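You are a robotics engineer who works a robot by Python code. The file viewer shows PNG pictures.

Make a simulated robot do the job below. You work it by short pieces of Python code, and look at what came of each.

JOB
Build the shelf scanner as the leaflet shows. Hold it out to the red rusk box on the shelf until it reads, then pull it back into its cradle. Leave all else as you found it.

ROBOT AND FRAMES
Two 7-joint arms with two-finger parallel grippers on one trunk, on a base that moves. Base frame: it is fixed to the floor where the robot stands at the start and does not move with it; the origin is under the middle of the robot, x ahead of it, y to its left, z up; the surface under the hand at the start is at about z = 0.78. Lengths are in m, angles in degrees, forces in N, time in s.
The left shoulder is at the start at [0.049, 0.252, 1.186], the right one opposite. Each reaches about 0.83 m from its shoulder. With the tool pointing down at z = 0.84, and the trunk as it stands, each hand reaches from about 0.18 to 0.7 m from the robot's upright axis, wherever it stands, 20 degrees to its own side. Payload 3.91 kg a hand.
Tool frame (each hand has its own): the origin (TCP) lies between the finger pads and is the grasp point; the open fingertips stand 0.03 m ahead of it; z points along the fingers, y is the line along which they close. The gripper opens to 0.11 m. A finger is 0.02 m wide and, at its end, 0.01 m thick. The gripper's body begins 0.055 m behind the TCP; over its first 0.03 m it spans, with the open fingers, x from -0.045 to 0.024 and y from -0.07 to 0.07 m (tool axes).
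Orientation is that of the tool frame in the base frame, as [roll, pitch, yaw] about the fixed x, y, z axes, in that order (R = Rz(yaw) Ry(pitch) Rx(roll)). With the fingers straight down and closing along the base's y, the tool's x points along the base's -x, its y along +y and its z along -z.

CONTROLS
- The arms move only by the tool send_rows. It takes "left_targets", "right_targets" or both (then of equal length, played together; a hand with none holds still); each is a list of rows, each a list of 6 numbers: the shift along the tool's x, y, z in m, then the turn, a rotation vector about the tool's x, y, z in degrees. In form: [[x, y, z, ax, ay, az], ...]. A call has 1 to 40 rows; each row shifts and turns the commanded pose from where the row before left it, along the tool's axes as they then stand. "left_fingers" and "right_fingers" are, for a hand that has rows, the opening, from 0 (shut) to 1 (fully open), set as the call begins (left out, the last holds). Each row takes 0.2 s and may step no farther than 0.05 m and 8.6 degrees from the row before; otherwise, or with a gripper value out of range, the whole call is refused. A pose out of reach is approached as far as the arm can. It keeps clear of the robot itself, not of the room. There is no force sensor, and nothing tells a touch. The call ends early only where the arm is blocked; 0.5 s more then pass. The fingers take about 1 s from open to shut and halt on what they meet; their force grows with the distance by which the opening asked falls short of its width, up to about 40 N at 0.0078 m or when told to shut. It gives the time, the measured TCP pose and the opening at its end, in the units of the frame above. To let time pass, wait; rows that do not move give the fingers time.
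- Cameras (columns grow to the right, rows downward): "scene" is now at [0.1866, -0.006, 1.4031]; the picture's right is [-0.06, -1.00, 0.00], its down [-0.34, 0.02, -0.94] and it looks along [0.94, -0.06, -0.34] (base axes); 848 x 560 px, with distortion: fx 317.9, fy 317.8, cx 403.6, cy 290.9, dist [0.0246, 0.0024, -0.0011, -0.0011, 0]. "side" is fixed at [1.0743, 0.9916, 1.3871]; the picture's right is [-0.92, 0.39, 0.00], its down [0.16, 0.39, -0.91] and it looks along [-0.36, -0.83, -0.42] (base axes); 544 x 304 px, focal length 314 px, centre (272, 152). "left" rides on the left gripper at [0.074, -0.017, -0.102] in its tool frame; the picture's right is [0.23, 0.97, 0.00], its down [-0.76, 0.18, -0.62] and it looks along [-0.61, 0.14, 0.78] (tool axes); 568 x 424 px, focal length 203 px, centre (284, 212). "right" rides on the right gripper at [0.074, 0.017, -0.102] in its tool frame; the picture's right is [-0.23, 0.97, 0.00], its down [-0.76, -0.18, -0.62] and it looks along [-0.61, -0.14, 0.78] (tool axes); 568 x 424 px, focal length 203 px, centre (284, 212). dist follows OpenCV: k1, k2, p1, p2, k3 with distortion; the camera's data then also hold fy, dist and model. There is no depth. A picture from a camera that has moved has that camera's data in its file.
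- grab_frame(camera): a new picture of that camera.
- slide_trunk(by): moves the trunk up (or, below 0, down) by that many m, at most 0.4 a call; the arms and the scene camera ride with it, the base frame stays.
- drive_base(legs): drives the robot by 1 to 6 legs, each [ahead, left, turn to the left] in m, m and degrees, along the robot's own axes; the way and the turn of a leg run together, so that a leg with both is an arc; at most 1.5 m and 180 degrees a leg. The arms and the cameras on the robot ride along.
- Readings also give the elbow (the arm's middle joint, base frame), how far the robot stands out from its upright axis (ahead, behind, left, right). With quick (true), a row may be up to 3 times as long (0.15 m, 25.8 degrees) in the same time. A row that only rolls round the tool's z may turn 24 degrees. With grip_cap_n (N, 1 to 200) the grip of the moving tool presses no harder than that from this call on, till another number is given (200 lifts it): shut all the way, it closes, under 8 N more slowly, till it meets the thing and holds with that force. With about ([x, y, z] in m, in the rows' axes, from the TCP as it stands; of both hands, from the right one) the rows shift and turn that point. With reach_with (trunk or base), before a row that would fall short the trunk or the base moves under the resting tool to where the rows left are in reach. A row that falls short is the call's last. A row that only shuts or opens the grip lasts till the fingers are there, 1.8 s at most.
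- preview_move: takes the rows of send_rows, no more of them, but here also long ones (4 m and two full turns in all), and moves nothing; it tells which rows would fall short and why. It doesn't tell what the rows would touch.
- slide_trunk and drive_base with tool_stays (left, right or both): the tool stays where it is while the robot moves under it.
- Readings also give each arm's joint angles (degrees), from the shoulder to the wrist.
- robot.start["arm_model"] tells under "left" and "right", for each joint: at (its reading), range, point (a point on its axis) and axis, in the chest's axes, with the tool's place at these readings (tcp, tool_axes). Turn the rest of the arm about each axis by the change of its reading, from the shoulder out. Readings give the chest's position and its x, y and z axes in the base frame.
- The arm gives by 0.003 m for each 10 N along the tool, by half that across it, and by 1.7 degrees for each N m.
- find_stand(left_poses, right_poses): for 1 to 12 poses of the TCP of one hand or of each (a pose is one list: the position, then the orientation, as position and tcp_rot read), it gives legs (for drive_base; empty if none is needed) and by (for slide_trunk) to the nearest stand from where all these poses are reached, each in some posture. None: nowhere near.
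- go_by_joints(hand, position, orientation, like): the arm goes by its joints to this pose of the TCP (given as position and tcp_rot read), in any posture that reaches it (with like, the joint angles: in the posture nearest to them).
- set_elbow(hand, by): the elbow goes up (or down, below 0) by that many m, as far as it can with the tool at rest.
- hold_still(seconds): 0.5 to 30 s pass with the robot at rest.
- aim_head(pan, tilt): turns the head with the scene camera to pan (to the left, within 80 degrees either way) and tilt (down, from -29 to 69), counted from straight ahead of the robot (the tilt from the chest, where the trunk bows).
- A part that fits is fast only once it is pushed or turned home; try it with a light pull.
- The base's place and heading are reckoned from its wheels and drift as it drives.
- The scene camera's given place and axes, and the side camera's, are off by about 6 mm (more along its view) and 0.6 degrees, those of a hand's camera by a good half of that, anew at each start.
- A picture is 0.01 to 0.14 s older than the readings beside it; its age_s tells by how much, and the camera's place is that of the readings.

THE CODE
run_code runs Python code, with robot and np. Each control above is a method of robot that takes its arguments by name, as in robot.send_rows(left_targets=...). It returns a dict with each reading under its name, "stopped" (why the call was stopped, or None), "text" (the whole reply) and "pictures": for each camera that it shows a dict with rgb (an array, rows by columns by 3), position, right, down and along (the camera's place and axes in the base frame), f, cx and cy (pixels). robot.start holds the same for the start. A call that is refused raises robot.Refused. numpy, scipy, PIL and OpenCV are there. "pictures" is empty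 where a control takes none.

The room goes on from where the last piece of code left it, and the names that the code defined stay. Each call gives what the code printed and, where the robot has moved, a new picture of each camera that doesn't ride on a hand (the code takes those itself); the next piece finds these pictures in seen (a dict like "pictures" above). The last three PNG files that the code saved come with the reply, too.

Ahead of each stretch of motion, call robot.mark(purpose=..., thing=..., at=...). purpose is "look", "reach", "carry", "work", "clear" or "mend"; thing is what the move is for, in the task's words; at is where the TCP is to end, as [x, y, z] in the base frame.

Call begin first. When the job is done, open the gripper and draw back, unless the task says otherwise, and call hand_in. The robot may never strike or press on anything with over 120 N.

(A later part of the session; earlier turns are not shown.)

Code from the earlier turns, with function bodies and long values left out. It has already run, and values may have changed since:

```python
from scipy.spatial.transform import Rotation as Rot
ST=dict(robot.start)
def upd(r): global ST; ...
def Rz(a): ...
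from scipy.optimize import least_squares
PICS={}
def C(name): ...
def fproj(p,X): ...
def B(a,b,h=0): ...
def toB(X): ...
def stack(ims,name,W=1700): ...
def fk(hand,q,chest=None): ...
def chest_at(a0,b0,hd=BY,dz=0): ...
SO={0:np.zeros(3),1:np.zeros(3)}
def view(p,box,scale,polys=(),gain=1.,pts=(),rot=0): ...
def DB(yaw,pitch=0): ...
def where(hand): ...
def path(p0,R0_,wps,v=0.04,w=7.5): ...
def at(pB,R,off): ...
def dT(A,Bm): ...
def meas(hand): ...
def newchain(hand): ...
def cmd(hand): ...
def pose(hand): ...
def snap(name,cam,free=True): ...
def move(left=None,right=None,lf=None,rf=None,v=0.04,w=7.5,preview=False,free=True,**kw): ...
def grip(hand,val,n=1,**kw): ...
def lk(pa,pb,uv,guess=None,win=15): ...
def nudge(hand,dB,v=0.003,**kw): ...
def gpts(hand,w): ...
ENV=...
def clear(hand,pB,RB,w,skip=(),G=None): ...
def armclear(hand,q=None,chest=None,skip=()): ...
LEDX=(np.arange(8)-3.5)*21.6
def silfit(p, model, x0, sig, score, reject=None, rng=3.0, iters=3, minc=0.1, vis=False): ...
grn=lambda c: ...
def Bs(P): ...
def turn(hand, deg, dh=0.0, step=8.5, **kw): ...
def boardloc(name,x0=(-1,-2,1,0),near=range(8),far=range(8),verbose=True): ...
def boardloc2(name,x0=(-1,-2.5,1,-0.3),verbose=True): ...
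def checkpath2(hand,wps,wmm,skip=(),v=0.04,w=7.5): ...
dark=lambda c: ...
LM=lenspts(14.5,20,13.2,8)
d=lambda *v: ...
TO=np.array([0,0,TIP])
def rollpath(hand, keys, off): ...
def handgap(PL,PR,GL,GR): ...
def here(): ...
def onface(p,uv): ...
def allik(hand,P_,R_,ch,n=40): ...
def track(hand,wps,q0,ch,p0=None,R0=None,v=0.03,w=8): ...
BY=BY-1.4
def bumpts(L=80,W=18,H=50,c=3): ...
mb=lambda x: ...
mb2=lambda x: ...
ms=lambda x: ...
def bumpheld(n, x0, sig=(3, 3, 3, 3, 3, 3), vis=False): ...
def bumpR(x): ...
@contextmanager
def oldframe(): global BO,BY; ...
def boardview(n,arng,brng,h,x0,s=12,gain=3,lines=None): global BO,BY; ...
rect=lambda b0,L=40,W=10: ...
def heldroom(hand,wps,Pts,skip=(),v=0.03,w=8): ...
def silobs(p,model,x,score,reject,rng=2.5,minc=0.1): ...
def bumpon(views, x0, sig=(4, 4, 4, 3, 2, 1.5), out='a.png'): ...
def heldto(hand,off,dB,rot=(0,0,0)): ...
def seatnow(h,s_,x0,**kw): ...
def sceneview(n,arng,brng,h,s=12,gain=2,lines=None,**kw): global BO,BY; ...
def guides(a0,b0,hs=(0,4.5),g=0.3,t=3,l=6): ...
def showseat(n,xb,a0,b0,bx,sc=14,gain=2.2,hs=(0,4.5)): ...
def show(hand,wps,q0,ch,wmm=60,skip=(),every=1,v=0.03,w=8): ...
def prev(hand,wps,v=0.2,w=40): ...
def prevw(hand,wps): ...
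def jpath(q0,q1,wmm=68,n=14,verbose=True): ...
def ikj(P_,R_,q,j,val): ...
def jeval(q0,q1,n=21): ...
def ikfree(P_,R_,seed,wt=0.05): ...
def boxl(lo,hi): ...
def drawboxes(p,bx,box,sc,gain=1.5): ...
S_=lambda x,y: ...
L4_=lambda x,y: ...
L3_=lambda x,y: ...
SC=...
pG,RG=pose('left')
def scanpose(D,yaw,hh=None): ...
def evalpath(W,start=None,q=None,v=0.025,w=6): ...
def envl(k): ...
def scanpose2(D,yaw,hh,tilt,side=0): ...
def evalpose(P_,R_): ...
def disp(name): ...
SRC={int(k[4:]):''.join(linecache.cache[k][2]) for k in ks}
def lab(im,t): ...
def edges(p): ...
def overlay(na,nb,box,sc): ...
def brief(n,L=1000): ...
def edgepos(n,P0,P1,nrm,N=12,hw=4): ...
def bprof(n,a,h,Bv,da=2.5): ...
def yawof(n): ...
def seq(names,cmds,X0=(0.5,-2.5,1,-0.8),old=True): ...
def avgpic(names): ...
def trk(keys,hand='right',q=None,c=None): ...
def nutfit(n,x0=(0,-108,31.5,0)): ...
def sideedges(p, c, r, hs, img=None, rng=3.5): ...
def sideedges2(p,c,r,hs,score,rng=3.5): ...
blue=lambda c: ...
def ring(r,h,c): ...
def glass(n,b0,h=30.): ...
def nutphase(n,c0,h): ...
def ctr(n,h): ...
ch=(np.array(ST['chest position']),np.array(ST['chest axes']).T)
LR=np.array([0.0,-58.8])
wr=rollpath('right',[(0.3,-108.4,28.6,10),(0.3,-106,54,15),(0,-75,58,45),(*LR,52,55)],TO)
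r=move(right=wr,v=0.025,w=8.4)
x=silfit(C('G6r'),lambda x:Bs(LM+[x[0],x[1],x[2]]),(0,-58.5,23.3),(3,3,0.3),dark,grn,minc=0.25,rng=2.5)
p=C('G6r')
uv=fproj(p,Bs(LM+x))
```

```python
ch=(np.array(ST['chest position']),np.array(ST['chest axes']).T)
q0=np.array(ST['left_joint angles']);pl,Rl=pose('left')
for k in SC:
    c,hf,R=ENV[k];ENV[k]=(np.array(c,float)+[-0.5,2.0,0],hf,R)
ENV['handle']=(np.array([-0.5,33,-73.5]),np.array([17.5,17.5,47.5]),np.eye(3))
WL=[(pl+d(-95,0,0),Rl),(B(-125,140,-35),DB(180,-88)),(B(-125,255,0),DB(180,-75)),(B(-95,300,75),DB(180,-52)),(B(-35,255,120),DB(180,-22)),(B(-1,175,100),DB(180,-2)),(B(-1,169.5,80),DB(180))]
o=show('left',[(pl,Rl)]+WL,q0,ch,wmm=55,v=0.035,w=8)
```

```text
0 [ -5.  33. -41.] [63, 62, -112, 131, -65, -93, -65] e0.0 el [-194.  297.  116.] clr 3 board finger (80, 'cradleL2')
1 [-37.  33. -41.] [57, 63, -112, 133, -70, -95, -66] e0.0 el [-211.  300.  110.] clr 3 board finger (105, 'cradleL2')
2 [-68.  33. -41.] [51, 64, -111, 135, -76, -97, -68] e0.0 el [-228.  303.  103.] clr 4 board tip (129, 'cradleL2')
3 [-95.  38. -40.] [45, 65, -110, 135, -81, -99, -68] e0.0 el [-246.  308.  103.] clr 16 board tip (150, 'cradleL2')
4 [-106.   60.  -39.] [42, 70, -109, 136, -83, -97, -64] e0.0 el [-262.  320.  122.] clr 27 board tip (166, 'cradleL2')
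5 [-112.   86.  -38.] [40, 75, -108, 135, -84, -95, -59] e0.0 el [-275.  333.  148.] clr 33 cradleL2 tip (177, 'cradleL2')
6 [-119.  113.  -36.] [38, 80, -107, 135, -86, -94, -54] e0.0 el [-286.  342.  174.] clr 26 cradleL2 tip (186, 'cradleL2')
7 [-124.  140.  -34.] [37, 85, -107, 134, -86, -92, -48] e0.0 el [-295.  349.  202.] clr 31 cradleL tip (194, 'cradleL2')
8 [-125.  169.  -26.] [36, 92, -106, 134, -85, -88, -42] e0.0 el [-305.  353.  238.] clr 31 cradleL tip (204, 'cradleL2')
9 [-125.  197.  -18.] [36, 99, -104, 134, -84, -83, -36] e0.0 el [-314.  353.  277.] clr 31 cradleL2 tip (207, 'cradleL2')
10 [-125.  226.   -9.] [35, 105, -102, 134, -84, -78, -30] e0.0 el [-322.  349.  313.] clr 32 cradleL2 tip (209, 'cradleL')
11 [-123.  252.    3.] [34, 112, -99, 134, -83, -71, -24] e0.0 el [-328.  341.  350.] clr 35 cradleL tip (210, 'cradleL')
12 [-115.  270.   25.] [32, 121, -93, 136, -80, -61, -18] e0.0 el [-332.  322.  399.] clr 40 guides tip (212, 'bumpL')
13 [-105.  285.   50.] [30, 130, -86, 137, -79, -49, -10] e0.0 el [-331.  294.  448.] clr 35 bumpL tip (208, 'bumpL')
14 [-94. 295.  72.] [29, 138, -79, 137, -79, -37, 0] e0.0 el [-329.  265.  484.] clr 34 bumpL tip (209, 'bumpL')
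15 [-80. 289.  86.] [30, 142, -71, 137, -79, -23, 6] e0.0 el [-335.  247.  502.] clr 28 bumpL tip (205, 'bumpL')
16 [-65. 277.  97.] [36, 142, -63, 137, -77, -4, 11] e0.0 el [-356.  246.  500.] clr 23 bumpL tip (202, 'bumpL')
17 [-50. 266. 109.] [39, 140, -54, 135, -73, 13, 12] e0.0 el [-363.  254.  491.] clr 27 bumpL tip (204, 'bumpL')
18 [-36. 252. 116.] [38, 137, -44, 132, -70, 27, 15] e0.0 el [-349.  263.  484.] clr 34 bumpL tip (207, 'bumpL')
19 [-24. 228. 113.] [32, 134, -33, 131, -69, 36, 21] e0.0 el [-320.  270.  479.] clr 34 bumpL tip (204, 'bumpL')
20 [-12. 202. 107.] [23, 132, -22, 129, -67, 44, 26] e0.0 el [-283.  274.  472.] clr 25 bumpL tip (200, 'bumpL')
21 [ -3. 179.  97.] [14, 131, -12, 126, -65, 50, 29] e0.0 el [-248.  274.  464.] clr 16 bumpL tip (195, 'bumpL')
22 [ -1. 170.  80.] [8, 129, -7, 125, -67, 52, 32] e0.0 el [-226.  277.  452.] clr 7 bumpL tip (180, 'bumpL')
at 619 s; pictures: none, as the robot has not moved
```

```python
def jpath(q0,q1,wmm=45,n=14,verbose=True):
    G=gpts('left',wmm);out=[]
    for s in np.linspace(0,1,n):
        q=q0+(q1-q0)*s;P,R,e=fk('left',q,ch);c=clear('left',toB(P),Rz(-BY)@R,wmm,(),G);ac=armclear('left',q,ch)
        out.append((c[0],ac[0],toB(P)))
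        if verbose: print(np.round(toB(P)),'z',np.round(Rz(-BY)@R[:,2],2),'el',np.round(toB(e)),int(c[0]),c[1],c[2],ac[:2])
    return out
for S_p in[(-140,120,-40),(-170,190,-40)]:
    qs=track('left',[(pl,Rl),(pl+d(-95,0,0),Rl),(B(*S_p),DB(180,-88))],q0,ch)[-1][0];print('start',S_p,np.round(qs))
    for T_p,pit in[((-1,170,110),0),((-50,200,140),0),((-50,260,140),-15)]:
        for seed in([105,85,-80,115,-85,100,30],[90,85,-80,115,90,-100,-150],[60,100,-60,120,-80,80,30],[10,129,-7,125,-67,52,32]):
            q,e=ikfree(B(*T_p),DB(180,pit),np.array(seed,float))
            if e<1: print('   ',T_p,np.round(q).astype(int),jeval(qs,q))
```

```text
start (-140, 120, -40) [  32.   81. -106.  134.  -89.  -95.  -52.]
    (-1, 170, 110) [107  86 -78 125 -85  97  41] (-16, 173, 11)
    (-1, 170, 110) [ 100   86  -70  125   94  -98 -139] (-13, 168, 18)
    (-1, 170, 110) [ 78  85 -47 125 -87 100  41] (-16, 176, 11)
    (-1, 170, 110) [ 13 129  -7 125 -63  56  30] (-17, 93, 13)
    (-50, 200, 140) [110  96 -75 129 -81 101  36] (-16, 168, 5)
    (-50, 200, 140) [ 103   97  -67  129  100 -100 -144] (-13, 174, 8)
    (-50, 200, 140) [ 72 100 -40 129 -78  94  35] (-13, 158, 6)
    (-50, 200, 140) [ 31 132 -22 129 -59  59  21] (-17, 103, 8)
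    (-50, 260, 140) [113 110 -78 129 -87  87  22] (-13, 154, 0)
    (-50, 260, 140) [ 105  111  -72  129   94  -84 -158] (-12, 154, 7)
    (-50, 260, 140) [ 76 117 -53 129 -80  70  20] (-13, 133, 0)
    (-50, 260, 140) [ 43 136 -41 129 -63  43   9] (-17, 96, 3)
start (-170, 190, -40) [  28.   89. -106.  127.  -93.  -98.  -38.]
    (-1, 170, 110) [107  86 -78 125 -85  97  41] (-16, 183, 39)
    (-1, 170, 110) [ 100   86  -70  125   94  -98 -139] (-13, 179, 8)
    (-1, 170, 110) [ 78  85 -47 125 -87 100  41] (-16, 186, 39)
    (-1, 170, 110) [ 13 129  -7 125 -63  56  30] (-17, 106, 19)
    (-50, 200, 140) [110  96 -75 129 -81 101  36] (-17, 187, 27)
    (-50, 200, 140) [ 103   97  -67  129  100 -100 -144] (-4, 185, 2)
    (-50, 200, 140) [ 72 100 -40 129 -78  94  35] (-15, 178, 26)
    (-50, 200, 140) [ 31 132 -22 129 -59  59  21] (-17, 118, 14)
    (-50, 260, 140) [113 110 -78 129 -87  87  22] (-17, 167, 12)
    (-50, 260, 140) [ 105  111  -72  129   94  -84 -158] (2, 171, 1)
    (-50, 260, 140) [ 76 117 -53 129 -80  70  20] (-17, 146, 11)
    (-50, 260, 140) [ 43 136 -41 129 -63  43   9] (-13, 105, 7)
at 619 s; pictures: none, as the robot has not moved
```

```python
a0,b0,h0=here();qr=np.array(ST['right_joint angles'])
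for da,db,dh_ in[(0,0,35),(0,0,42),(0,60,32),(0,120,22),(20,60,30)]:
    c2=chest_at(a0+da,b0+db,BY+h0+dh_);print('stand',da,db,dh_)
    for tip in[(-30,169.5,12),(30,169.5,12),(0,169.5,100),(150,60,-125)]:
        o=track('right',[(at(tip,DB(0),TO),DB(0)),(at(tip,DB(0),TO)+d(0,0,1),DB(0))],[110,0,-87,70,-90,90,-60],c2)
        print('    R',tip,np.round(o[-1][0]).astype(int).tolist(),'e%.1f'%o[-1][1])
    q=q0.copy()
    for s in np.linspace(0,1,8):
        c3=chest_at(a0+da*s,b0+db*s,BY+h0+dh_*s);o=track('left',[(pl,Rl),(pl+d(0,0,0.1),Rl)],q,c3);q=o[-1][0]
    print('    L',np.round(q).astype(int).tolist(),'e%.1f'%o[-1][1],np.round(o[-1][2]),armclear('left',q,c2,SC)[:2])
print(ST['stands out'])
for n in(246,248,249,256,257,258,260,261,262,263): 
    if 'drive_base' in SRC[n]: print('###',n);print(SRC[n][:900])
```

```text
stand 0 0 35
    R (-30, 169.5, 12) [109, -19, -91, 47, -92, 88, -82] e0.0
    R (30, 169.5, 12) [109, -20, -91, 33, -92, 88, -94] e0.0
    R (0, 169.5, 100) [118, -20, -88, 39, -86, 95, -88] e0.0
    R (150, 60, -125) [97, 1, -95, 46, -97, 76, -102] e0.0
    L [68, 34, -99, 113, -56, -56, -73] e0.0 [-381.  258.   55.] (132, 'base')
stand 0 0 42
    R (-30, 169.5, 12) [109, -7, -91, 60, -91, 88, -73] e0.0
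    R (30, 169.5, 12) [109, -5, -91, 52, -91, 88, -83] e0.0
    R (0, 169.5, 100) [118, -6, -88, 55, -86, 94, -78] e0.0
    R (150, 60, -125) [97, 15, -95, 61, -98, 76, -93] e0.0
    L [70, 28, -100, 108, -56, -51, -73] e0.0 [-403.  240.   51.] (132, 'base')
stand 0 60 32
    R (-30, 169.5, 12) [109, -10, -92, 67, -91, 88, -73] e0.0
    R (30, 169.5, 12) [109, -8, -92, 59, -91, 88, -83] e0.0
    R (0, 169.5, 100) [118, -9, -88, 62, -85, 94, -79] e0.0
    R (150, 60, -125) [97, 10, -96, 62, -98, 76, -97] e0.0
    L [64, 29, -98, 114, -56, -64, -80] e0.0 [-347.  290.   29.] (123, 'cradleL2')
stand 0 120 22
    R (-30, 169.5, 12) [109, -12, -92, 74, -91, 88, -74] e0.0
    R (30, 169.5, 12) [109, -11, -92, 65, -91, 88, -85] e0.0
    R (0, 169.5, 100) [118, -11, -87, 69, -84, 94, -80] e0.0
    R (150, 60, -125) [97, 5, -97, 62, -98, 76, -102] e0.0
    L [56, 28, -96, 117, -59, -75, -87] e0.0 [-292.  321.    3.] (106, 'cradleL2')
stand 20 60 30
    R (-30, 169.5, 12) [109, -13, -92, 67, -91, 88, -72] e0.0
    R (30, 169.5, 12) [109, -12, -92, 59, -91, 88, -82] e0.0
    R (0, 169.5, 100) [118, -13, -88, 62, -85, 94, -77] e0.0
    R (150, 60, -125) [97, 7, -97, 63, -99, 76, -95] e0.0
    L [61, 33, -99, 118, -58, -66, -81] e0.0 [-334.  298.   27.] (119, 'cradleL2')
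[0.432, 0.28, 0.604, 0.32]
### 260
r=upd(robot.drive_base(legs=LC));print(r['stopped'],r['clock'],here())
r=upd(robot.aim_head(pan=18,tilt=56))
STAND=5;SO[STAND]=np.zeros(3);newchain('left');newchain('right')
snap('Sh0','scene');snap('Lh0','left');snap('Rh0','right')
Image.fromarray(C('Sh0')['rgb']).resize((1696,1120),Image.BICUBIC).save('a.png')
stack([view(C('Lh0'),(0,0,568,424),1.48,gain=1.2),view(C('Rh0'),(0,0,568,424),1.48,gain=1.2)],'b.png')
print(where('left'),where('right'))
at 619 s; pictures: none, as the robot has not moved
```

```python
robot.mark(purpose='mend',thing='battery lid (turn so that the right hand reaches it, to check the cells)',at=at((0,169.5,26),DB(0),TO).tolist())
grip('left',0.56)
r=move(left=[(pl+d(-5,0,-4),Rl,0.004)],right=[(at((0,-72,72),DB(45),TO),DB(45),0.012)])
snap('H0l','left');snap('H0r','right');snap('H0','scene')
print(boardloc2('H0r',(-0.5,2,1.5,0.3)));print(boardloc('H0',(0,3,-1,0.4)))
r=upd(robot.drive_base(legs=[[0,0,42]],tool_stays='both'));print(r['stopped'],r['text'][:900]);print(here())
r=upd(robot.aim_head(pan=-14,tilt=56))
STAND=6;SO[STAND]=np.zeros(3);newchain('left');newchain('right')
snap('H1l','left');snap('H1r','right');snap('H1','scene');print(where('left'),where('right'))
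stack([view(C('H0l'),(0,0,568,280),1.49,gain=1.5),view(C('H1l'),(0,0,568,280),1.49,gain=1.5),view(C('H0r'),(0,0,568,280),1.49,gain=1.3),view(C('H1r'),(0,0,568,280),1.49,gain=1.3)],'a.png')
```

```text
t=620.2 left grip w=61.7 meas-cmd [ 0.2 -0.1  0.7 -0.  -0.1  0. ] None
t=621.6 left tip [ 18.6  33.3 -44.6] [  31.1   89.9 -148.3] meas-cmd [-1.4  0.1  0.6 -0.  -0.   0.1] w=61.7 q [64, 62, -115, 131, -66, -95, -64]
t=621.6 right tip [  1.4 -72.5  71.9] [-0.  -0.2 44.9] meas-cmd [ 2.8 -1.  -0.1  0.2 -0.3 -0.3] w=38.3 q [112, -16, -85, 78, -90, 94, -133]
H0r board [-0.83  1.3   0.82  0.49] [0, 1, 2, 3, 4, 5, 6, 7] [0, 1, 2] med 0.07
[-0.8337  1.3023  0.824   0.4863]
H0 board [-0.2   2.51 -0.78  0.47] 8 8 med 0.10
[-0.1955  2.5137 -0.7797  0.4735]
None clock: 628.0
left_position: [0.4819, 0.0389, 0.8859]
left_tcp_rot: [62.8, -89.8, 103.1]
left_grip_width: 0.0617
left_joint angles: [79.0, 25.9, -111.0, 108.4, -54.1, -59.4, -66.4]
left_elbow: [0.188, 0.3459, 1.0094]
right_position: [0.4665, -0.0665, 1.0311]
right_tcp_rot: [179.7, 0.4, -150.0]
right_grip_width: 0.0383
right_joint angles: [110.6, 35.8, -82.5, 121.3, -87.3, 96.0, -99.8]
right_elbow: [0.5425, -0.3643, 1.1834]
trunk travel left (down, up): [-0.444, 0.07]
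robot x, y, heading: [0.0582, -0.1217, 24.3]
stands out: [0.498, 0.28, 0.441, 0.488]
chest position: [0.0902, -0.1076, 1.1929]
chest axes: [[0.8466, 0.3863, -0.3661], [-0.4151, 0.9098, 0.0], [0.3331, 0.152, 0.9306]]
head pan, tilt: [18.1, 56.0]
[-378.9997 -232.2544   39.1224]
(array([ 17.9,  32.1, -44.6]), array([106.2,  89.9, -73.2])) (array([  1.2, -74. ,  72.9]), array([ 0.4, -0.4, 44.8]))
at 629 s; pictures: scene, side, a.png
```

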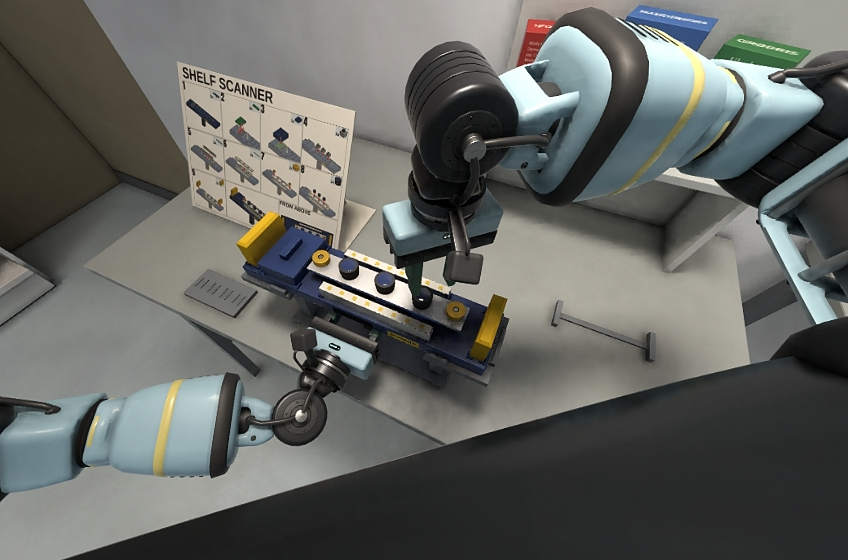

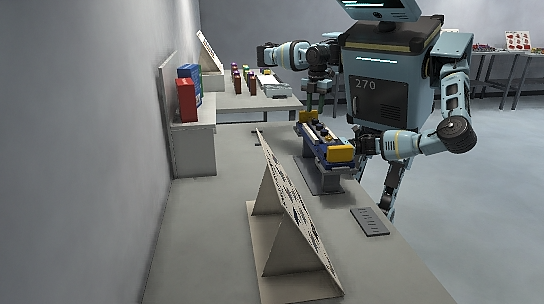

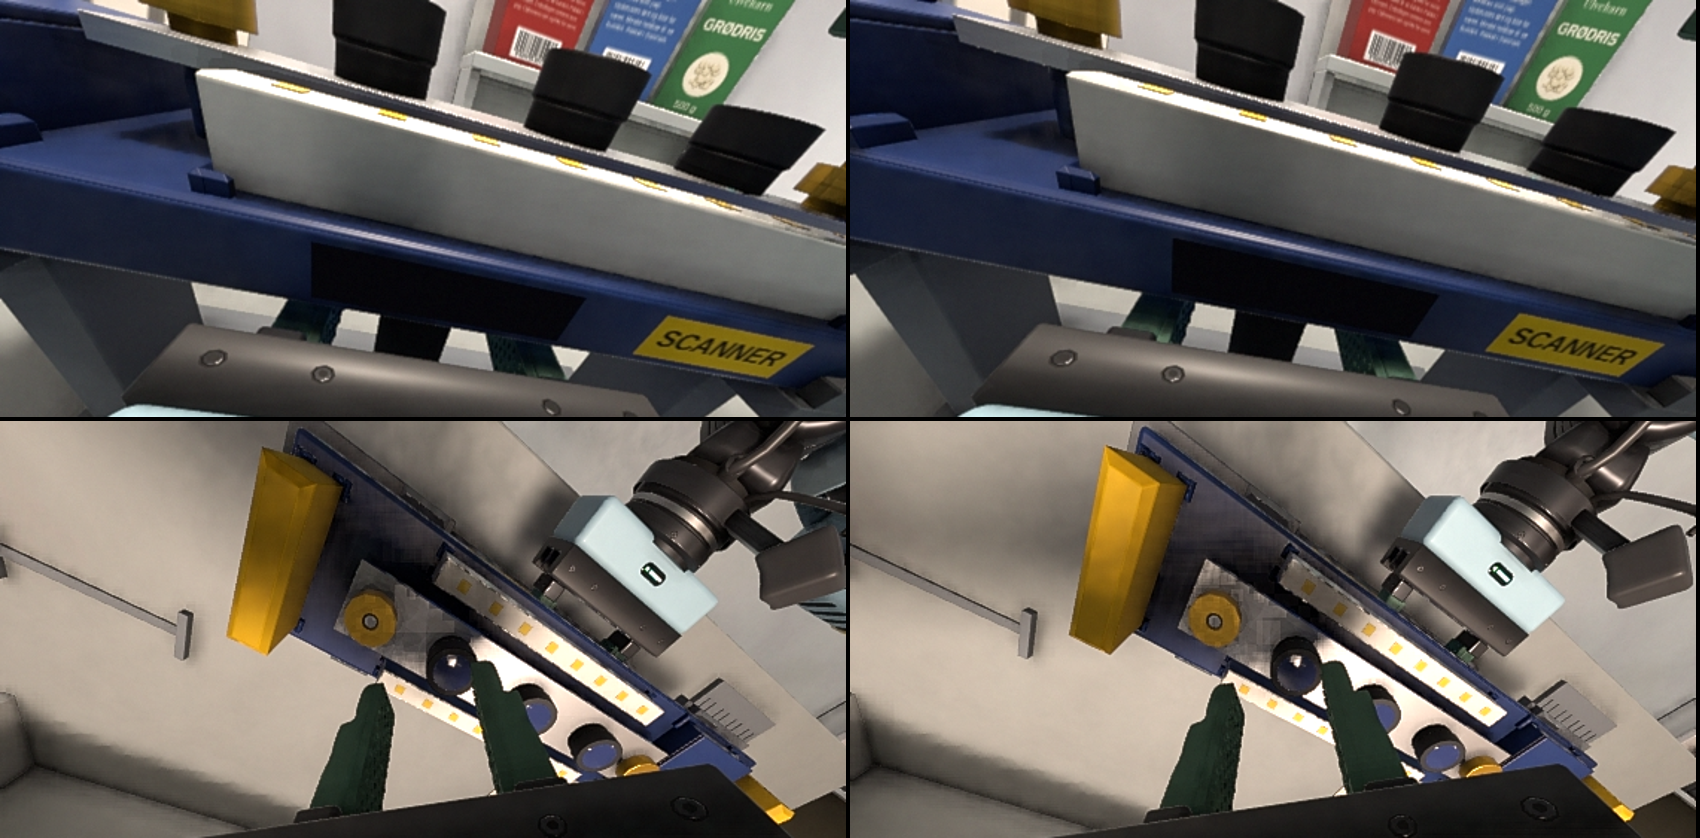

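```python
print(boardloc('H1',(0,3,-1,0.4)));print(boardloc2('H1r',(-0.5,2,1,0.3)))
# left camera: the scanner's shift between two pictures, from matched points
LPTS=[(-36.15,b,20) for b in LEDX[2:]]+[(-43.5,90,19.5),(-46,92,2),(-46,85,2),(-48,63,-4),(-48,-2,-4),(-48,-2,-21),(-48,-22,-5),(-48,-22,-21),(-48,-66,-5),(-48,-66,-21),(-20.5,126,21),(-20.5,126,17)]
def relfit(na,nb,xa,verbose=True,rot=False):
    pa,pb=C(na),C(nb);P=np.array(LPTS,float);Xa=Bs(P@Rz(xa[3]).T+xa[:3]);ua=fproj(pa,Xa)
    ok=(ua[:,0]>10)&(ua[:,0]<558)&(ua[:,1]>10);P,ua,Xa=P[ok],ua[ok],Xa[ok]
    ub,st=lk(pa,pb,ua,fproj(pb,Xa),win=21)
    def mk(x): return Bs(P@(Rz(x[3])@Rot.from_euler('xy',x[4:6],degrees=True).as_matrix()).T+x[:3])
    s=least_squares(lambda x:np.r_[((fproj(pb,mk(x))-ub)[st]/0.3).ravel(),(x[:4]-xa)/[5,5,5,2],x[4:]/(2 if rot else 0.1)],np.r_[xa,0,0],loss='soft_l1')
    if verbose: print(nb,'scanner',np.round(s.x,2),'med %.2f'%(np.median(np.abs(s.fun[:-6]))*.3),st.sum())
    return s.x
XA=np.array([0,-0.5,0,0.]);x=relfit('F6l','G1l',XA);x=relfit('F6l','H0l',XA);x1=relfit('H0l','H1l',x[:4])
print(toB(pose('left')[0]),toB(pG))
```

```text
H1 board [ 2.09 -1.72 -0.63 -0.09] 8 7 med 0.04
[ 2.0899 -1.7157 -0.63   -0.0869]
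H1r board [ 0.97 -2.51  2.02 -0.12] [0, 1, 2, 3, 4, 5, 6, 7] [0, 1, 2, 3] med 0.10
[ 0.9722 -2.509   2.0228 -0.1222]
G1l scanner [-0.93  2.45  0.84  0.32 -0.14  0.11] med 0.16 18
H0l scanner [ 0.47  2.19 -0.73  0.74  0.17  0.52] med 0.86 18
H1l scanner [ 2.02 -1.54 -0.99  0.08  0.05  0.03] med 0.23 18
[-11.1327  31.763  -44.5705] [ -3.356   30.5748 -40.1883]
at 629 s; pictures: none, as the robot has not moved
```

```python
for k in SC:
    c,hf,R=ENV[k];ENV[k]=(np.array(c,float)+[1.6,-4.2,0],hf,R)
XB6=np.array([1.1,-2.4,1.5,-0.13])
onbd=lambda a,b,h:Rz(XB6[3])@np.array([a,b,h],float)+XB6[:3]
pG6=B(-3.6,29.0,-41);RG6=Rz(-0.1)@RG
robot.mark(purpose='mend',thing='lens (press and turn it home)',at=at(onbd(0,-60,31),DB(45),TO).tolist())
wr=[(at(onbd(0,-60,52),DB(45),TO),DB(45),0.012)]
r=move(left=[(pG6,RG6,0.004)],right=wr)
snap('H2r','right');snap('H2l','left')
def lensfit(n,b0):
    p=C(n);x=onbd(0,b0,21.7)
    for rg_ in(5,2.5): x=silfit(p,lambda x:Bs(LM+x),x,(3,3,0.2),dark,grn,minc=0.25,rng=rg_)
    return x
x=lensfit('H2r',-60);print(boardloc2('H2r',XB6))
p=C('H2r');uv=fproj(p,Bs(LM+x));stack([view(p,(200,100,370,240),5,polys=[uv[[*range(k,k+24),k]] for k in(0,24,48)],gain=1.8),view(C('H2l'),(150,170,420,290),3,gain=2),view(C('G1l'),(150,170,420,290),3,gain=2)],'a.png')
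```

```text
t=630.5 left tip [ 25.3  28.5 -41.2] [ 84.9  89.9 -95.2] meas-cmd [-0.2 -1.  -0.3 -0.1 -0.2  0.2] w=61.7 q [79, 25, -110, 108, -53, -59, -67]
t=630.5 right tip [  1.5 -62.6  52.8] [-0.1 -0.1 44.9] meas-cmd [ 0.9 -0.6 -1.4  0.1 -0.3 -0.2] w=38.3 q [109, 34, -84, 119, -90, 95, -100]
sil [  0.12 -63.17  26.19] 52 rms 1.01
sil [ -0.1  -63.26  26.34] 53 rms 0.59
H2r board [ 0.88 -2.52  2.22 -0.  ] [0, 1, 2, 3, 4, 5, 6, 7] [1, 2, 3] med 0.09
[ 0.885  -2.5169  2.221  -0.0039]
at 631 s; pictures: scene, side, a.png
```

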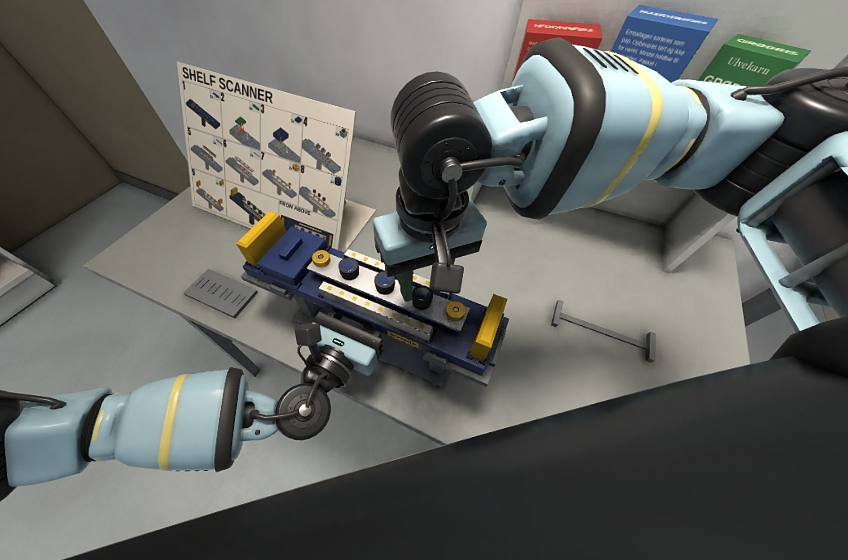

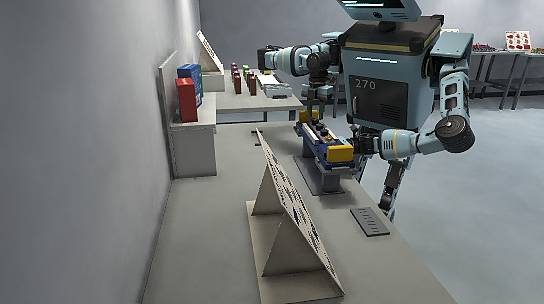

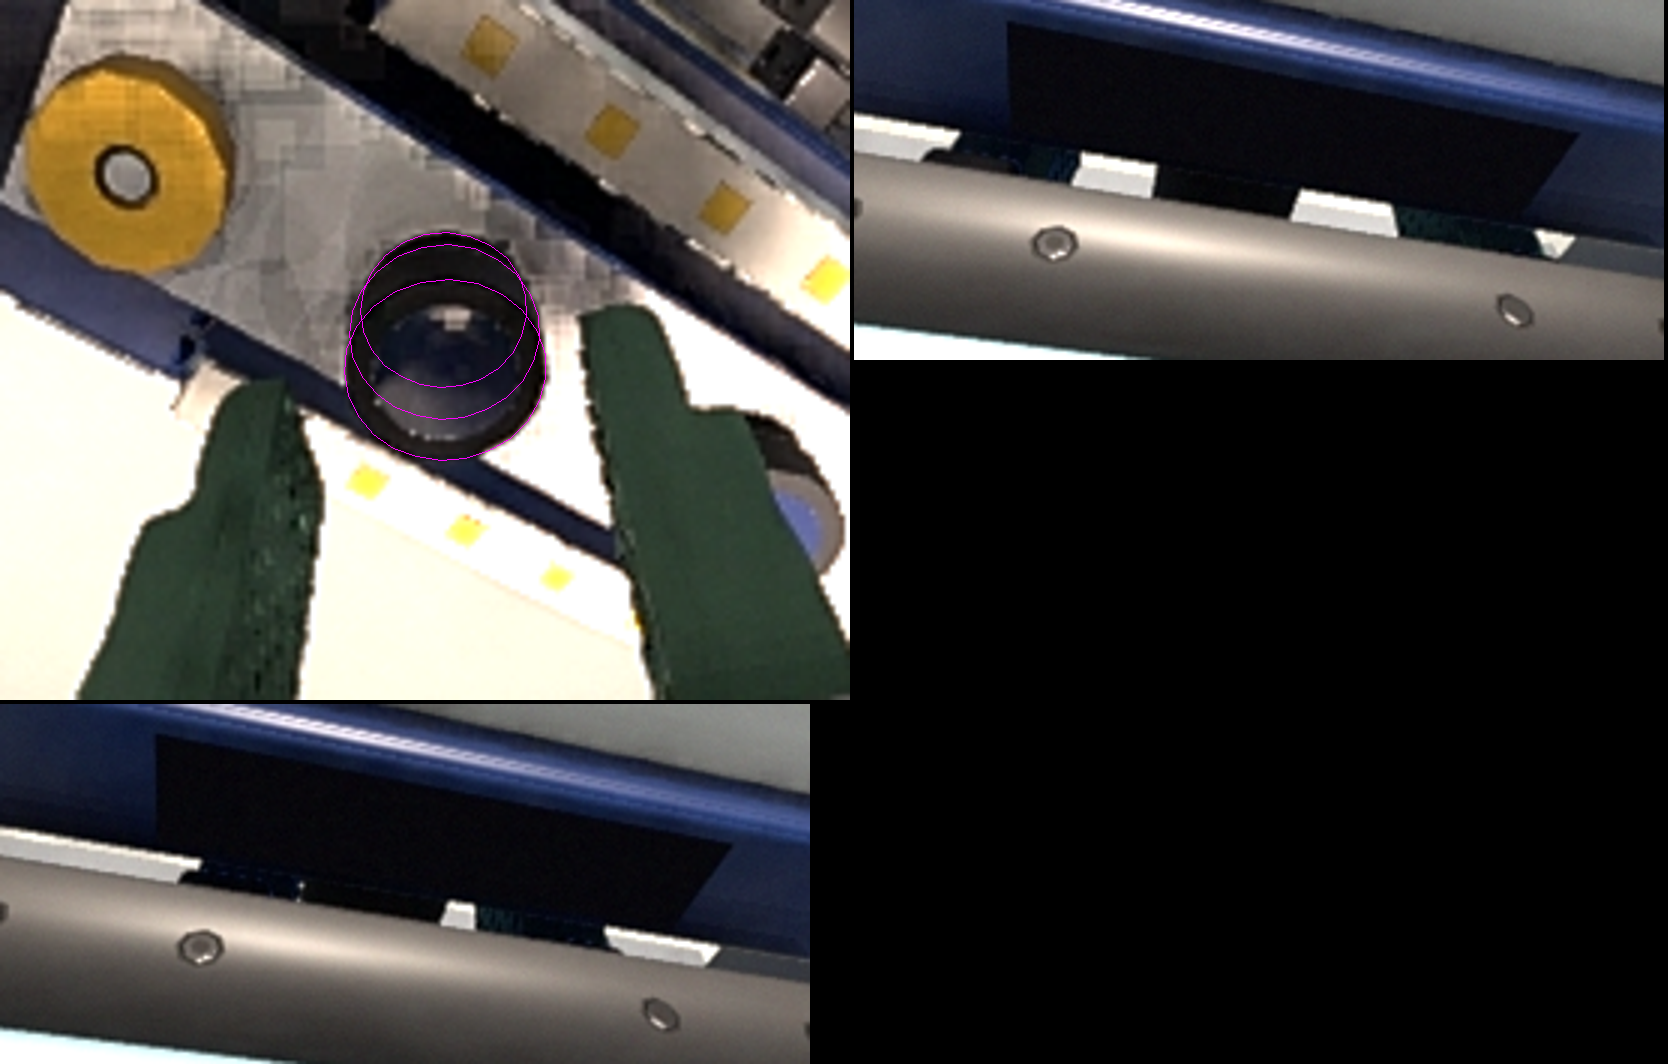

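```python
HELD=TO.copy()
r=move(left=[pose('left')],lf=0.0,right=[(at((0.7,-62.8,34.5),DB(45),TO),DB(45),0.007)],free=False)
snap('H3l','left',False)
def lenswork(tag):
    grip('right',0.0)
    nudge('right',(0,0,-8),0.004,free=False);snap(tag+'p','left',False)
    nudge('right',(0,0,6),0.006,free=False)
    for k,dg in enumerate((10,20,25)): turn('right',-dg,0,step=5)
    snap(tag+'t','left',False);disp(tag+'d')
lenswork('H4')
print('left w',ST['left_grip_width'])
stack([view(C(n),(340,30,568,170),3.6,gain=1.6) for n in('H3l','H4p','H4t')],'a.png')
```

```text
t=631.4 left tip [ 25.3  28.5 -41.2] [ 84.9  89.9 -95.2] meas-cmd [-0.  -0.3 -0.3 -0.  -0.1  0.2] w=33.8 q [79, 25, -110, 108, -53, -59, -67]
t=631.4 right tip [  0.7 -62.8  34.5] [ 0.  0. 45.] meas-cmd [ 0.9 -0.2  0.3 -0.2  0.2  0.2] w=38.3 q [107, 34, -85, 119, -92, 94, -101]
t=632.0 right grip w=28.5 meas-cmd [ 0.6 -0.1  0.6 -0.   0.2  0.2] None
t=632.6 right tip [  0.7 -62.8  26.5] [ 0.  0. 45.] meas-cmd [ 0.6 -0.1  8.6 -0.   0.2  0.2] w=28.5 q [107, 34, -85, 119, -92, 94, -101]
t=633.0 right tip [  0.7 -62.8  32.5] [ 0.  0. 45.] meas-cmd [ 0.6 -0.   2.6 -0.   0.2  0.2] w=28.5 q [107, 34, -85, 119, -92, 94, -101]
t=633.9 right tip [  0.7 -62.8  32.5] [ 0.  0. 35.] meas-cmd [ 0.5 -0.5  2.4  0.1 -0.   0.7] w=28.5 q [106, 34, -85, 119, -92, 94, -91]
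t=635.0 right tip [  0.7 -62.8  32.5] [ 0.  0. 15.] meas-cmd [ 0.4 -0.3  1.8 -0.2  0.2  1. ] w=28.5 q [106, 34, -84, 119, -92, 94, -72]
t=636.3 right tip [  0.7 -62.8  32.5] [  0.   0. -10.] meas-cmd [ 0.8 -1.1  2.1 -0.   0.2  0.8] w=28.2 q [106, 34, -85, 119, -93, 94, -47]
H4d display mean [4. 4. 6.] max [6. 6. 8.]
left w 0.0338
at 636 s; pictures: scene, side, a.png
```

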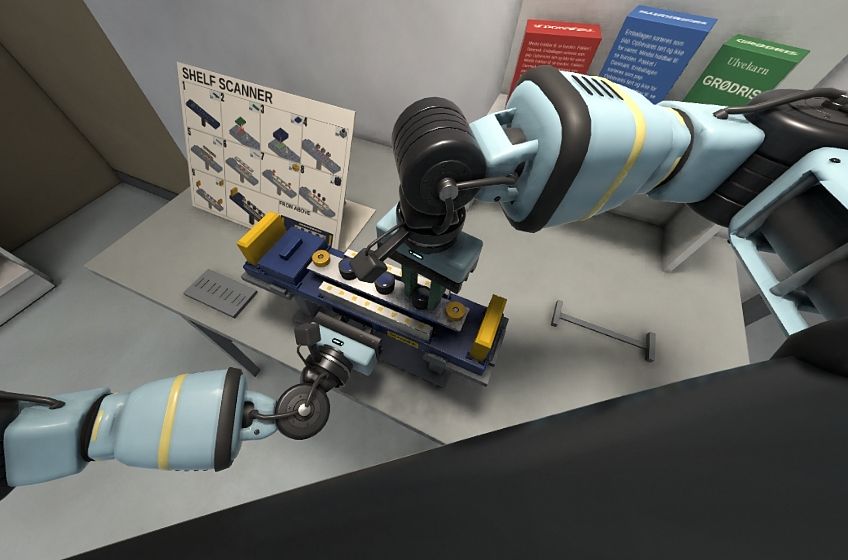

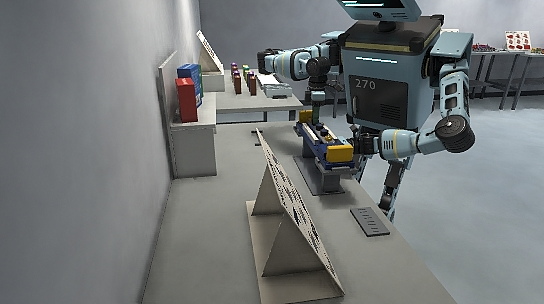

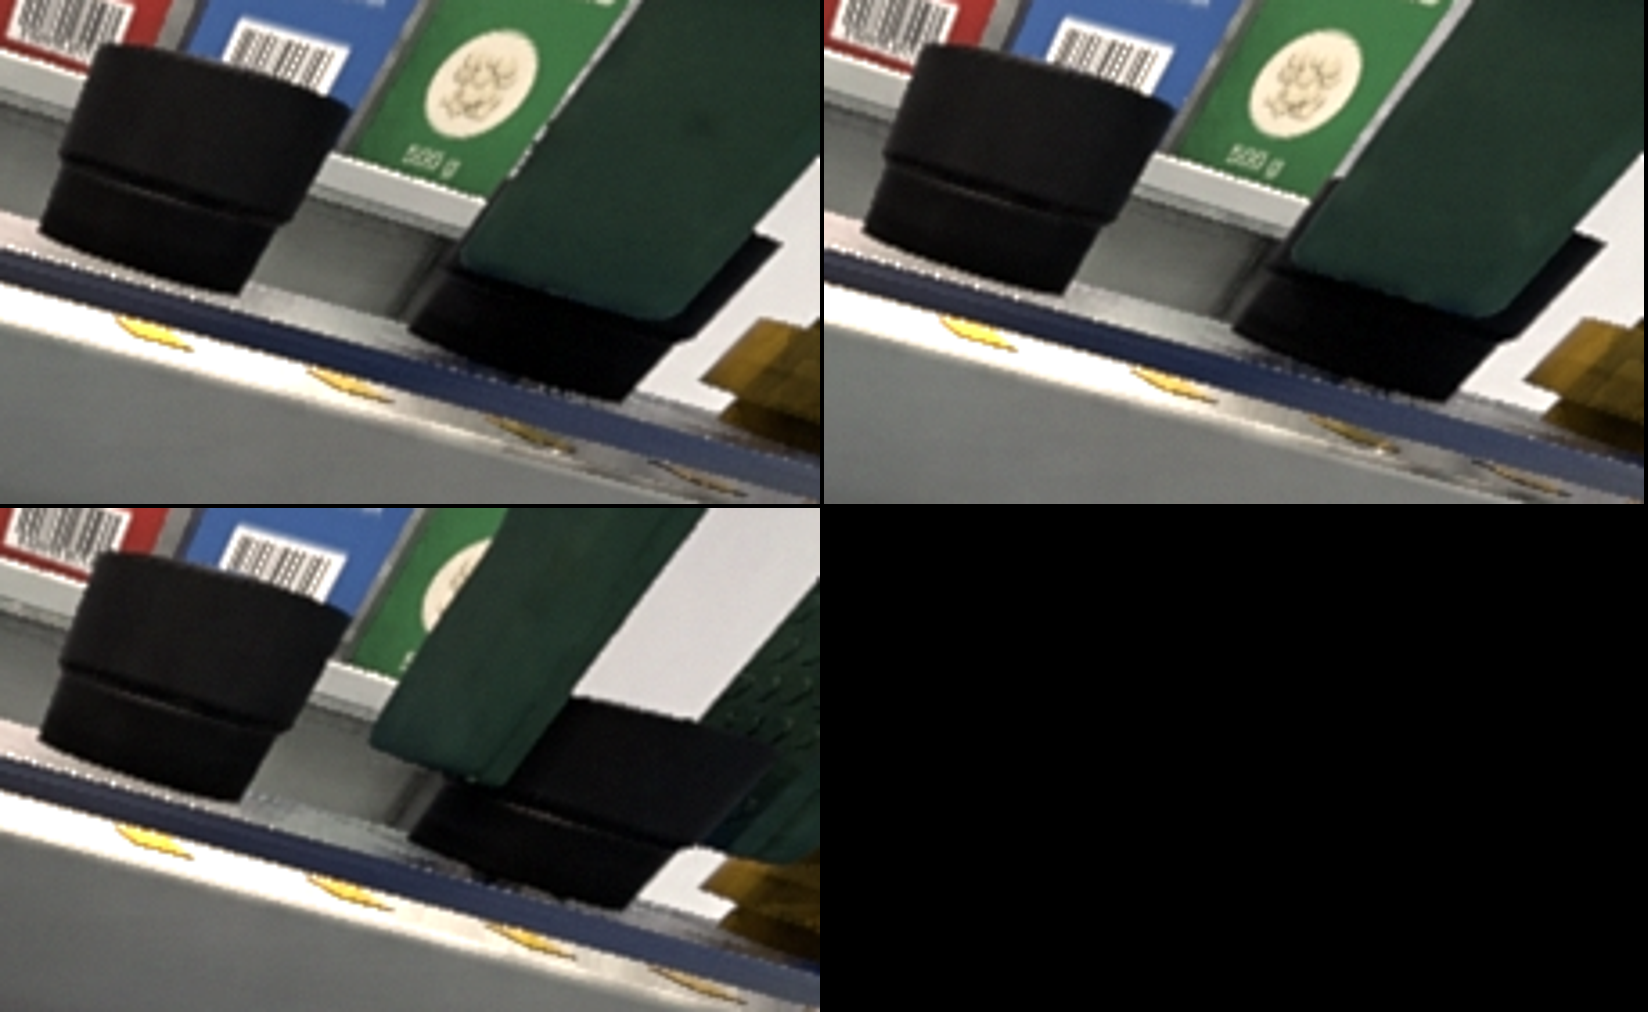

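```python
robot.mark(purpose='mend',thing='lens (press and turn it home)',at=at(onbd(0,0,33),DB(-10),TO).tolist())
grip('right',0.35)
R_=DB(-10)
wr=[(at((0.7,-62.8,56),R_,TO),R_,0.022),(at((0.6,-30,60),R_,TO),R_),(at((0.6,-3.4,55),R_,TO),R_,0.02),(at((0.6,-3.4,34.5),R_,TO),R_,0.008)]
checkpath2('right',wr,38.5,skip=('lensR',))
r=move(right=wr);snap('H5r','right');x=lensfit('H5r',0)
snap('H5a','left',False)
grip('right',0.0);snap('H5b','left',False)
nudge('right',(0,3,0),0.003,free=False);snap('H5c','left',False);print('left',np.round(dT(cmd('left'),meas('left')),1))
E2={'L left':((219.5,44),(219.5,58),(1,0)),'L right':((287,60),(284.5,74),(1,0.18)),'M left':((357,80),(353,92),(1,.35)),'M right':((416,96),(409,109),(1,.5)),'R left':((463,110),(456,120),(1,.65)),'R right':((527,128),(517,139),(1,.9))}
for k,v in E2.items(): print(k,[round(float(edgepos(n,*v)),2) for n in('H3l','H5a','H5b','H5c')])
stack([view(C(n),(200,20,450,130),3.3,gain=1.6) for n in('H5a','H5b','H5c')],'a.png')
```

```text
t=636.9 right grip w=37.9 meas-cmd [0.7 0.3 0.6 0.  0.2 0.2] None
least room 1.5 lensM tip row 6 of 8 [8, 13, 14, 13, 10, 4, 1, 1]
t=638.9 right tip [ 0.5 -3.2 34.8] [ 0.   0.  -9.9] meas-cmd [-0.1  0.6  0.6  0.1  0.1  0.1] w=37.9 q [106, 24, -85, 107, -93, 94, -49]
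sil [-0.82 -3.35 27.83] 60 rms 1.04
sil [-0.63 -3.65 27.56] 62 rms 0.51
t=639.5 right grip w=28.2 meas-cmd [-0.3 -0.8 -0.6 -0.2  0.1  0.1] None
t=639.9 right tip [ 0.5 -0.2 34.8] [ 0.   0.  -9.9] meas-cmd [-0.3 -3.7 -0.6 -0.3  0.1  0.1] w=28.2 q [106, 24, -85, 106, -93, 94, -49]
left [-0.2  1.2 -0.3  0.  -0.1  0.2]
L left [1.25, 1.14, 1.14, 1.1]
L right [-0.54, -0.63, -0.66, -0.69]
M left [-1.58, -1.82, -1.81, -1.84]
M right [-0.35, -0.73, -0.97, -0.96]
R left [-1.23, -1.42, -1.39, -1.41]
R right [-1.22, -1.04, -1.06, -1.03]
at 640 s; pictures: scene, side, a.png
```

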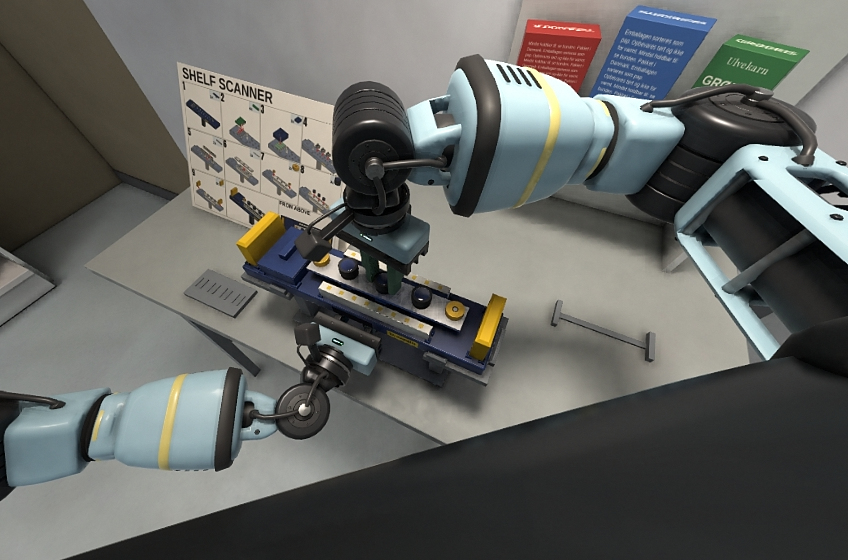

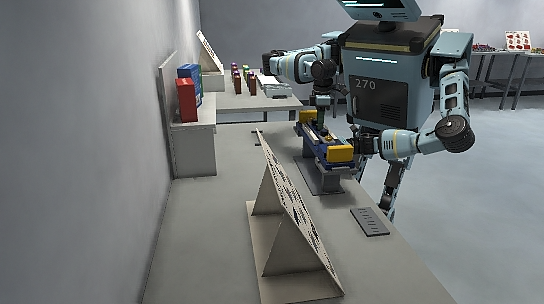

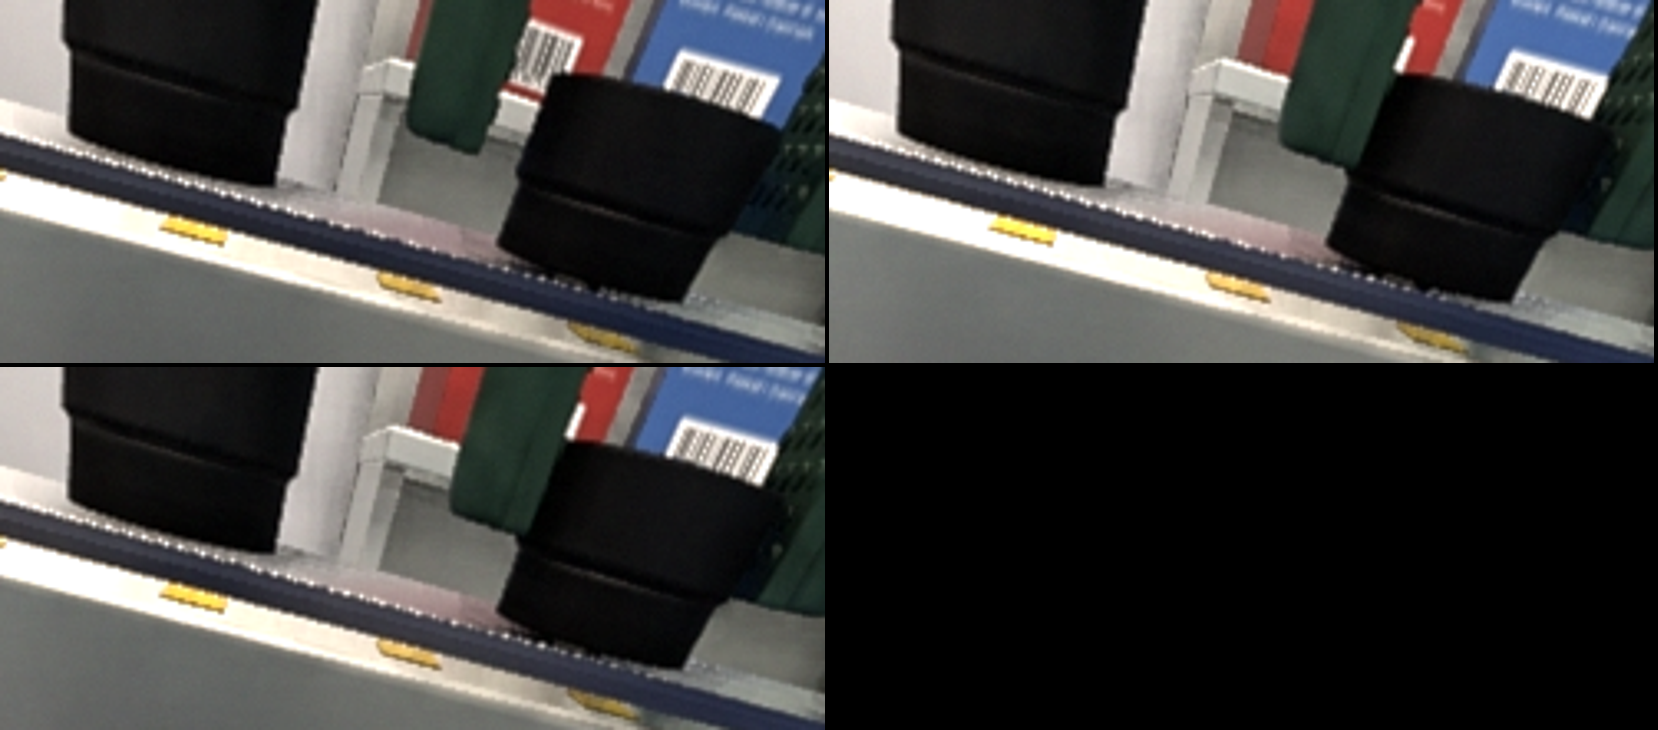

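```python
nudge('right',(0,-3.3,-8),0.0045,free=False)
nudge('right',(0,0,6),0.006,free=False)
for dg in(12,28): turn('right',-dg,0,step=6)
disp('H6d')
robot.mark(purpose='mend',thing='lens (press and turn it home)',at=at(onbd(0,60,33),DB(-50),TO).tolist())
grip('right',0.35)
R_=DB(-50)
wr=[(at((0.5,-3.4,56),R_,TO),R_,0.022),(at((0.6,30,60),R_,TO),R_),(at((0.5,57.2,55),R_,TO),R_,0.02),(at((0.5,57.2,34.5),R_,TO),R_,0.008)]
checkpath2('right',wr,38.5,skip=('lensM',));print(handgap([pose('left')],path(*pose('right'),wr,0.04,7.5),gpts('left',34)[0],gpts('right',38)[0]))
r=move(right=wr);snap('H7r','right');x=lensfit('H7r',60)
grip('right',0.0)
nudge('right',(0,0,-8),0.0045,free=False)
nudge('right',(0,0,6),0.006,free=False)
for dg in(12,28): turn('right',-dg,0,step=6)
disp('H7d');snap('H7r2','right',False)
stack([view(C('H7d'),(0,0,568,280),2,gain=1.5),view(C('H7r2'),(0,0,568,300),2,gain=1.5)],'a.png')
```

```text
t=640.5 right tip [ 0.5 -3.5 26.8] [ 0.   0.  -9.9] meas-cmd [-0.4 -0.5  7.4 -0.2  0.1  0.1] w=28.2 q [106, 24, -85, 107, -93, 94, -49]
t=640.9 right tip [ 0.5 -3.5 32.8] [ 0.   0.  -9.9] meas-cmd [-0.3 -0.5  1.4 -0.2  0.1  0.1] w=28.2 q [106, 25, -85, 107, -93, 94, -49]
t=641.7 right tip [ 0.5 -3.5 32.8] [  0.    0.  -21.9] meas-cmd [ 0.1 -0.   1.1  0.   0.1  0.9] w=28.5 q [106, 25, -84, 107, -94, 95, -38]
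t=643.0 right tip [ 0.5 -3.5 32.8] [  0.    0.  -49.9] meas-cmd [-0.4 -0.4  1.1  0.1 -0.   0.8] w=28.5 q [106, 25, -85, 107, -94, 94, -10]
H6d display mean [3. 3. 5.] max [6. 5. 8.]
t=643.5 right grip w=38.1 meas-cmd [ 0.5  0.2  0.   0.  -0.   0. ] None
least room -0.4 lensL tip row 6 of 8 [13, 17, 14, 13, 10, 4, 0, 0]
[67, 76, 69, 67, 66, 66, 65, 59]
t=645.5 right tip [ 0.7 57.2 34.4] [ -0.  -0. -50.] meas-cmd [ 1.   0.2 -0.1 -0.1  0.   0.1] w=38.1 q [107, 15, -85, 93, -94, 94, -13]
sil [-0.54 59.62 28.13] 57 rms 0.62
sil [-0.32 58.95 27.5 ] 63 rms 0.35
t=646.0 right grip w=28.1 meas-cmd [ 1.   0.3 -0.2 -0.1  0.1 -0. ] None
t=646.6 right tip [ 0.7 57.2 26.4] [ -0.  -0. -50.] meas-cmd [ 1.1  0.5  7.8 -0.1  0.1 -0. ] w=28.1 q [107, 15, -85, 92, -94, 94, -14]
t=647.0 right tip [ 0.7 57.2 32.4] [ -0.  -0. -50.] meas-cmd [ 1.1  0.5  1.8 -0.1  0.1 -0. ] w=28.1 q [107, 15, -85, 93, -94, 94, -13]
t=647.8 right tip [ 0.7 57.2 32.4] [ -0.  -0. -62.] meas-cmd [ 0.7  0.6  1.5 -0.1  0.   0.9] w=28.3 q [106, 15, -84, 93, -94, 94, -2]
t=649.1 right tip [ 0.7 57.2 32.4] [ -0.  -0. -90.] meas-cmd [ 0.9 -0.3  1.6  0.1 -0.   1. ] w=28.4 q [106, 15, -84, 93, -95, 95, 26]
H7d display mean [4. 4. 6.] max [6. 6. 9.]
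at 649 s; pictures: scene, side, a.png
```

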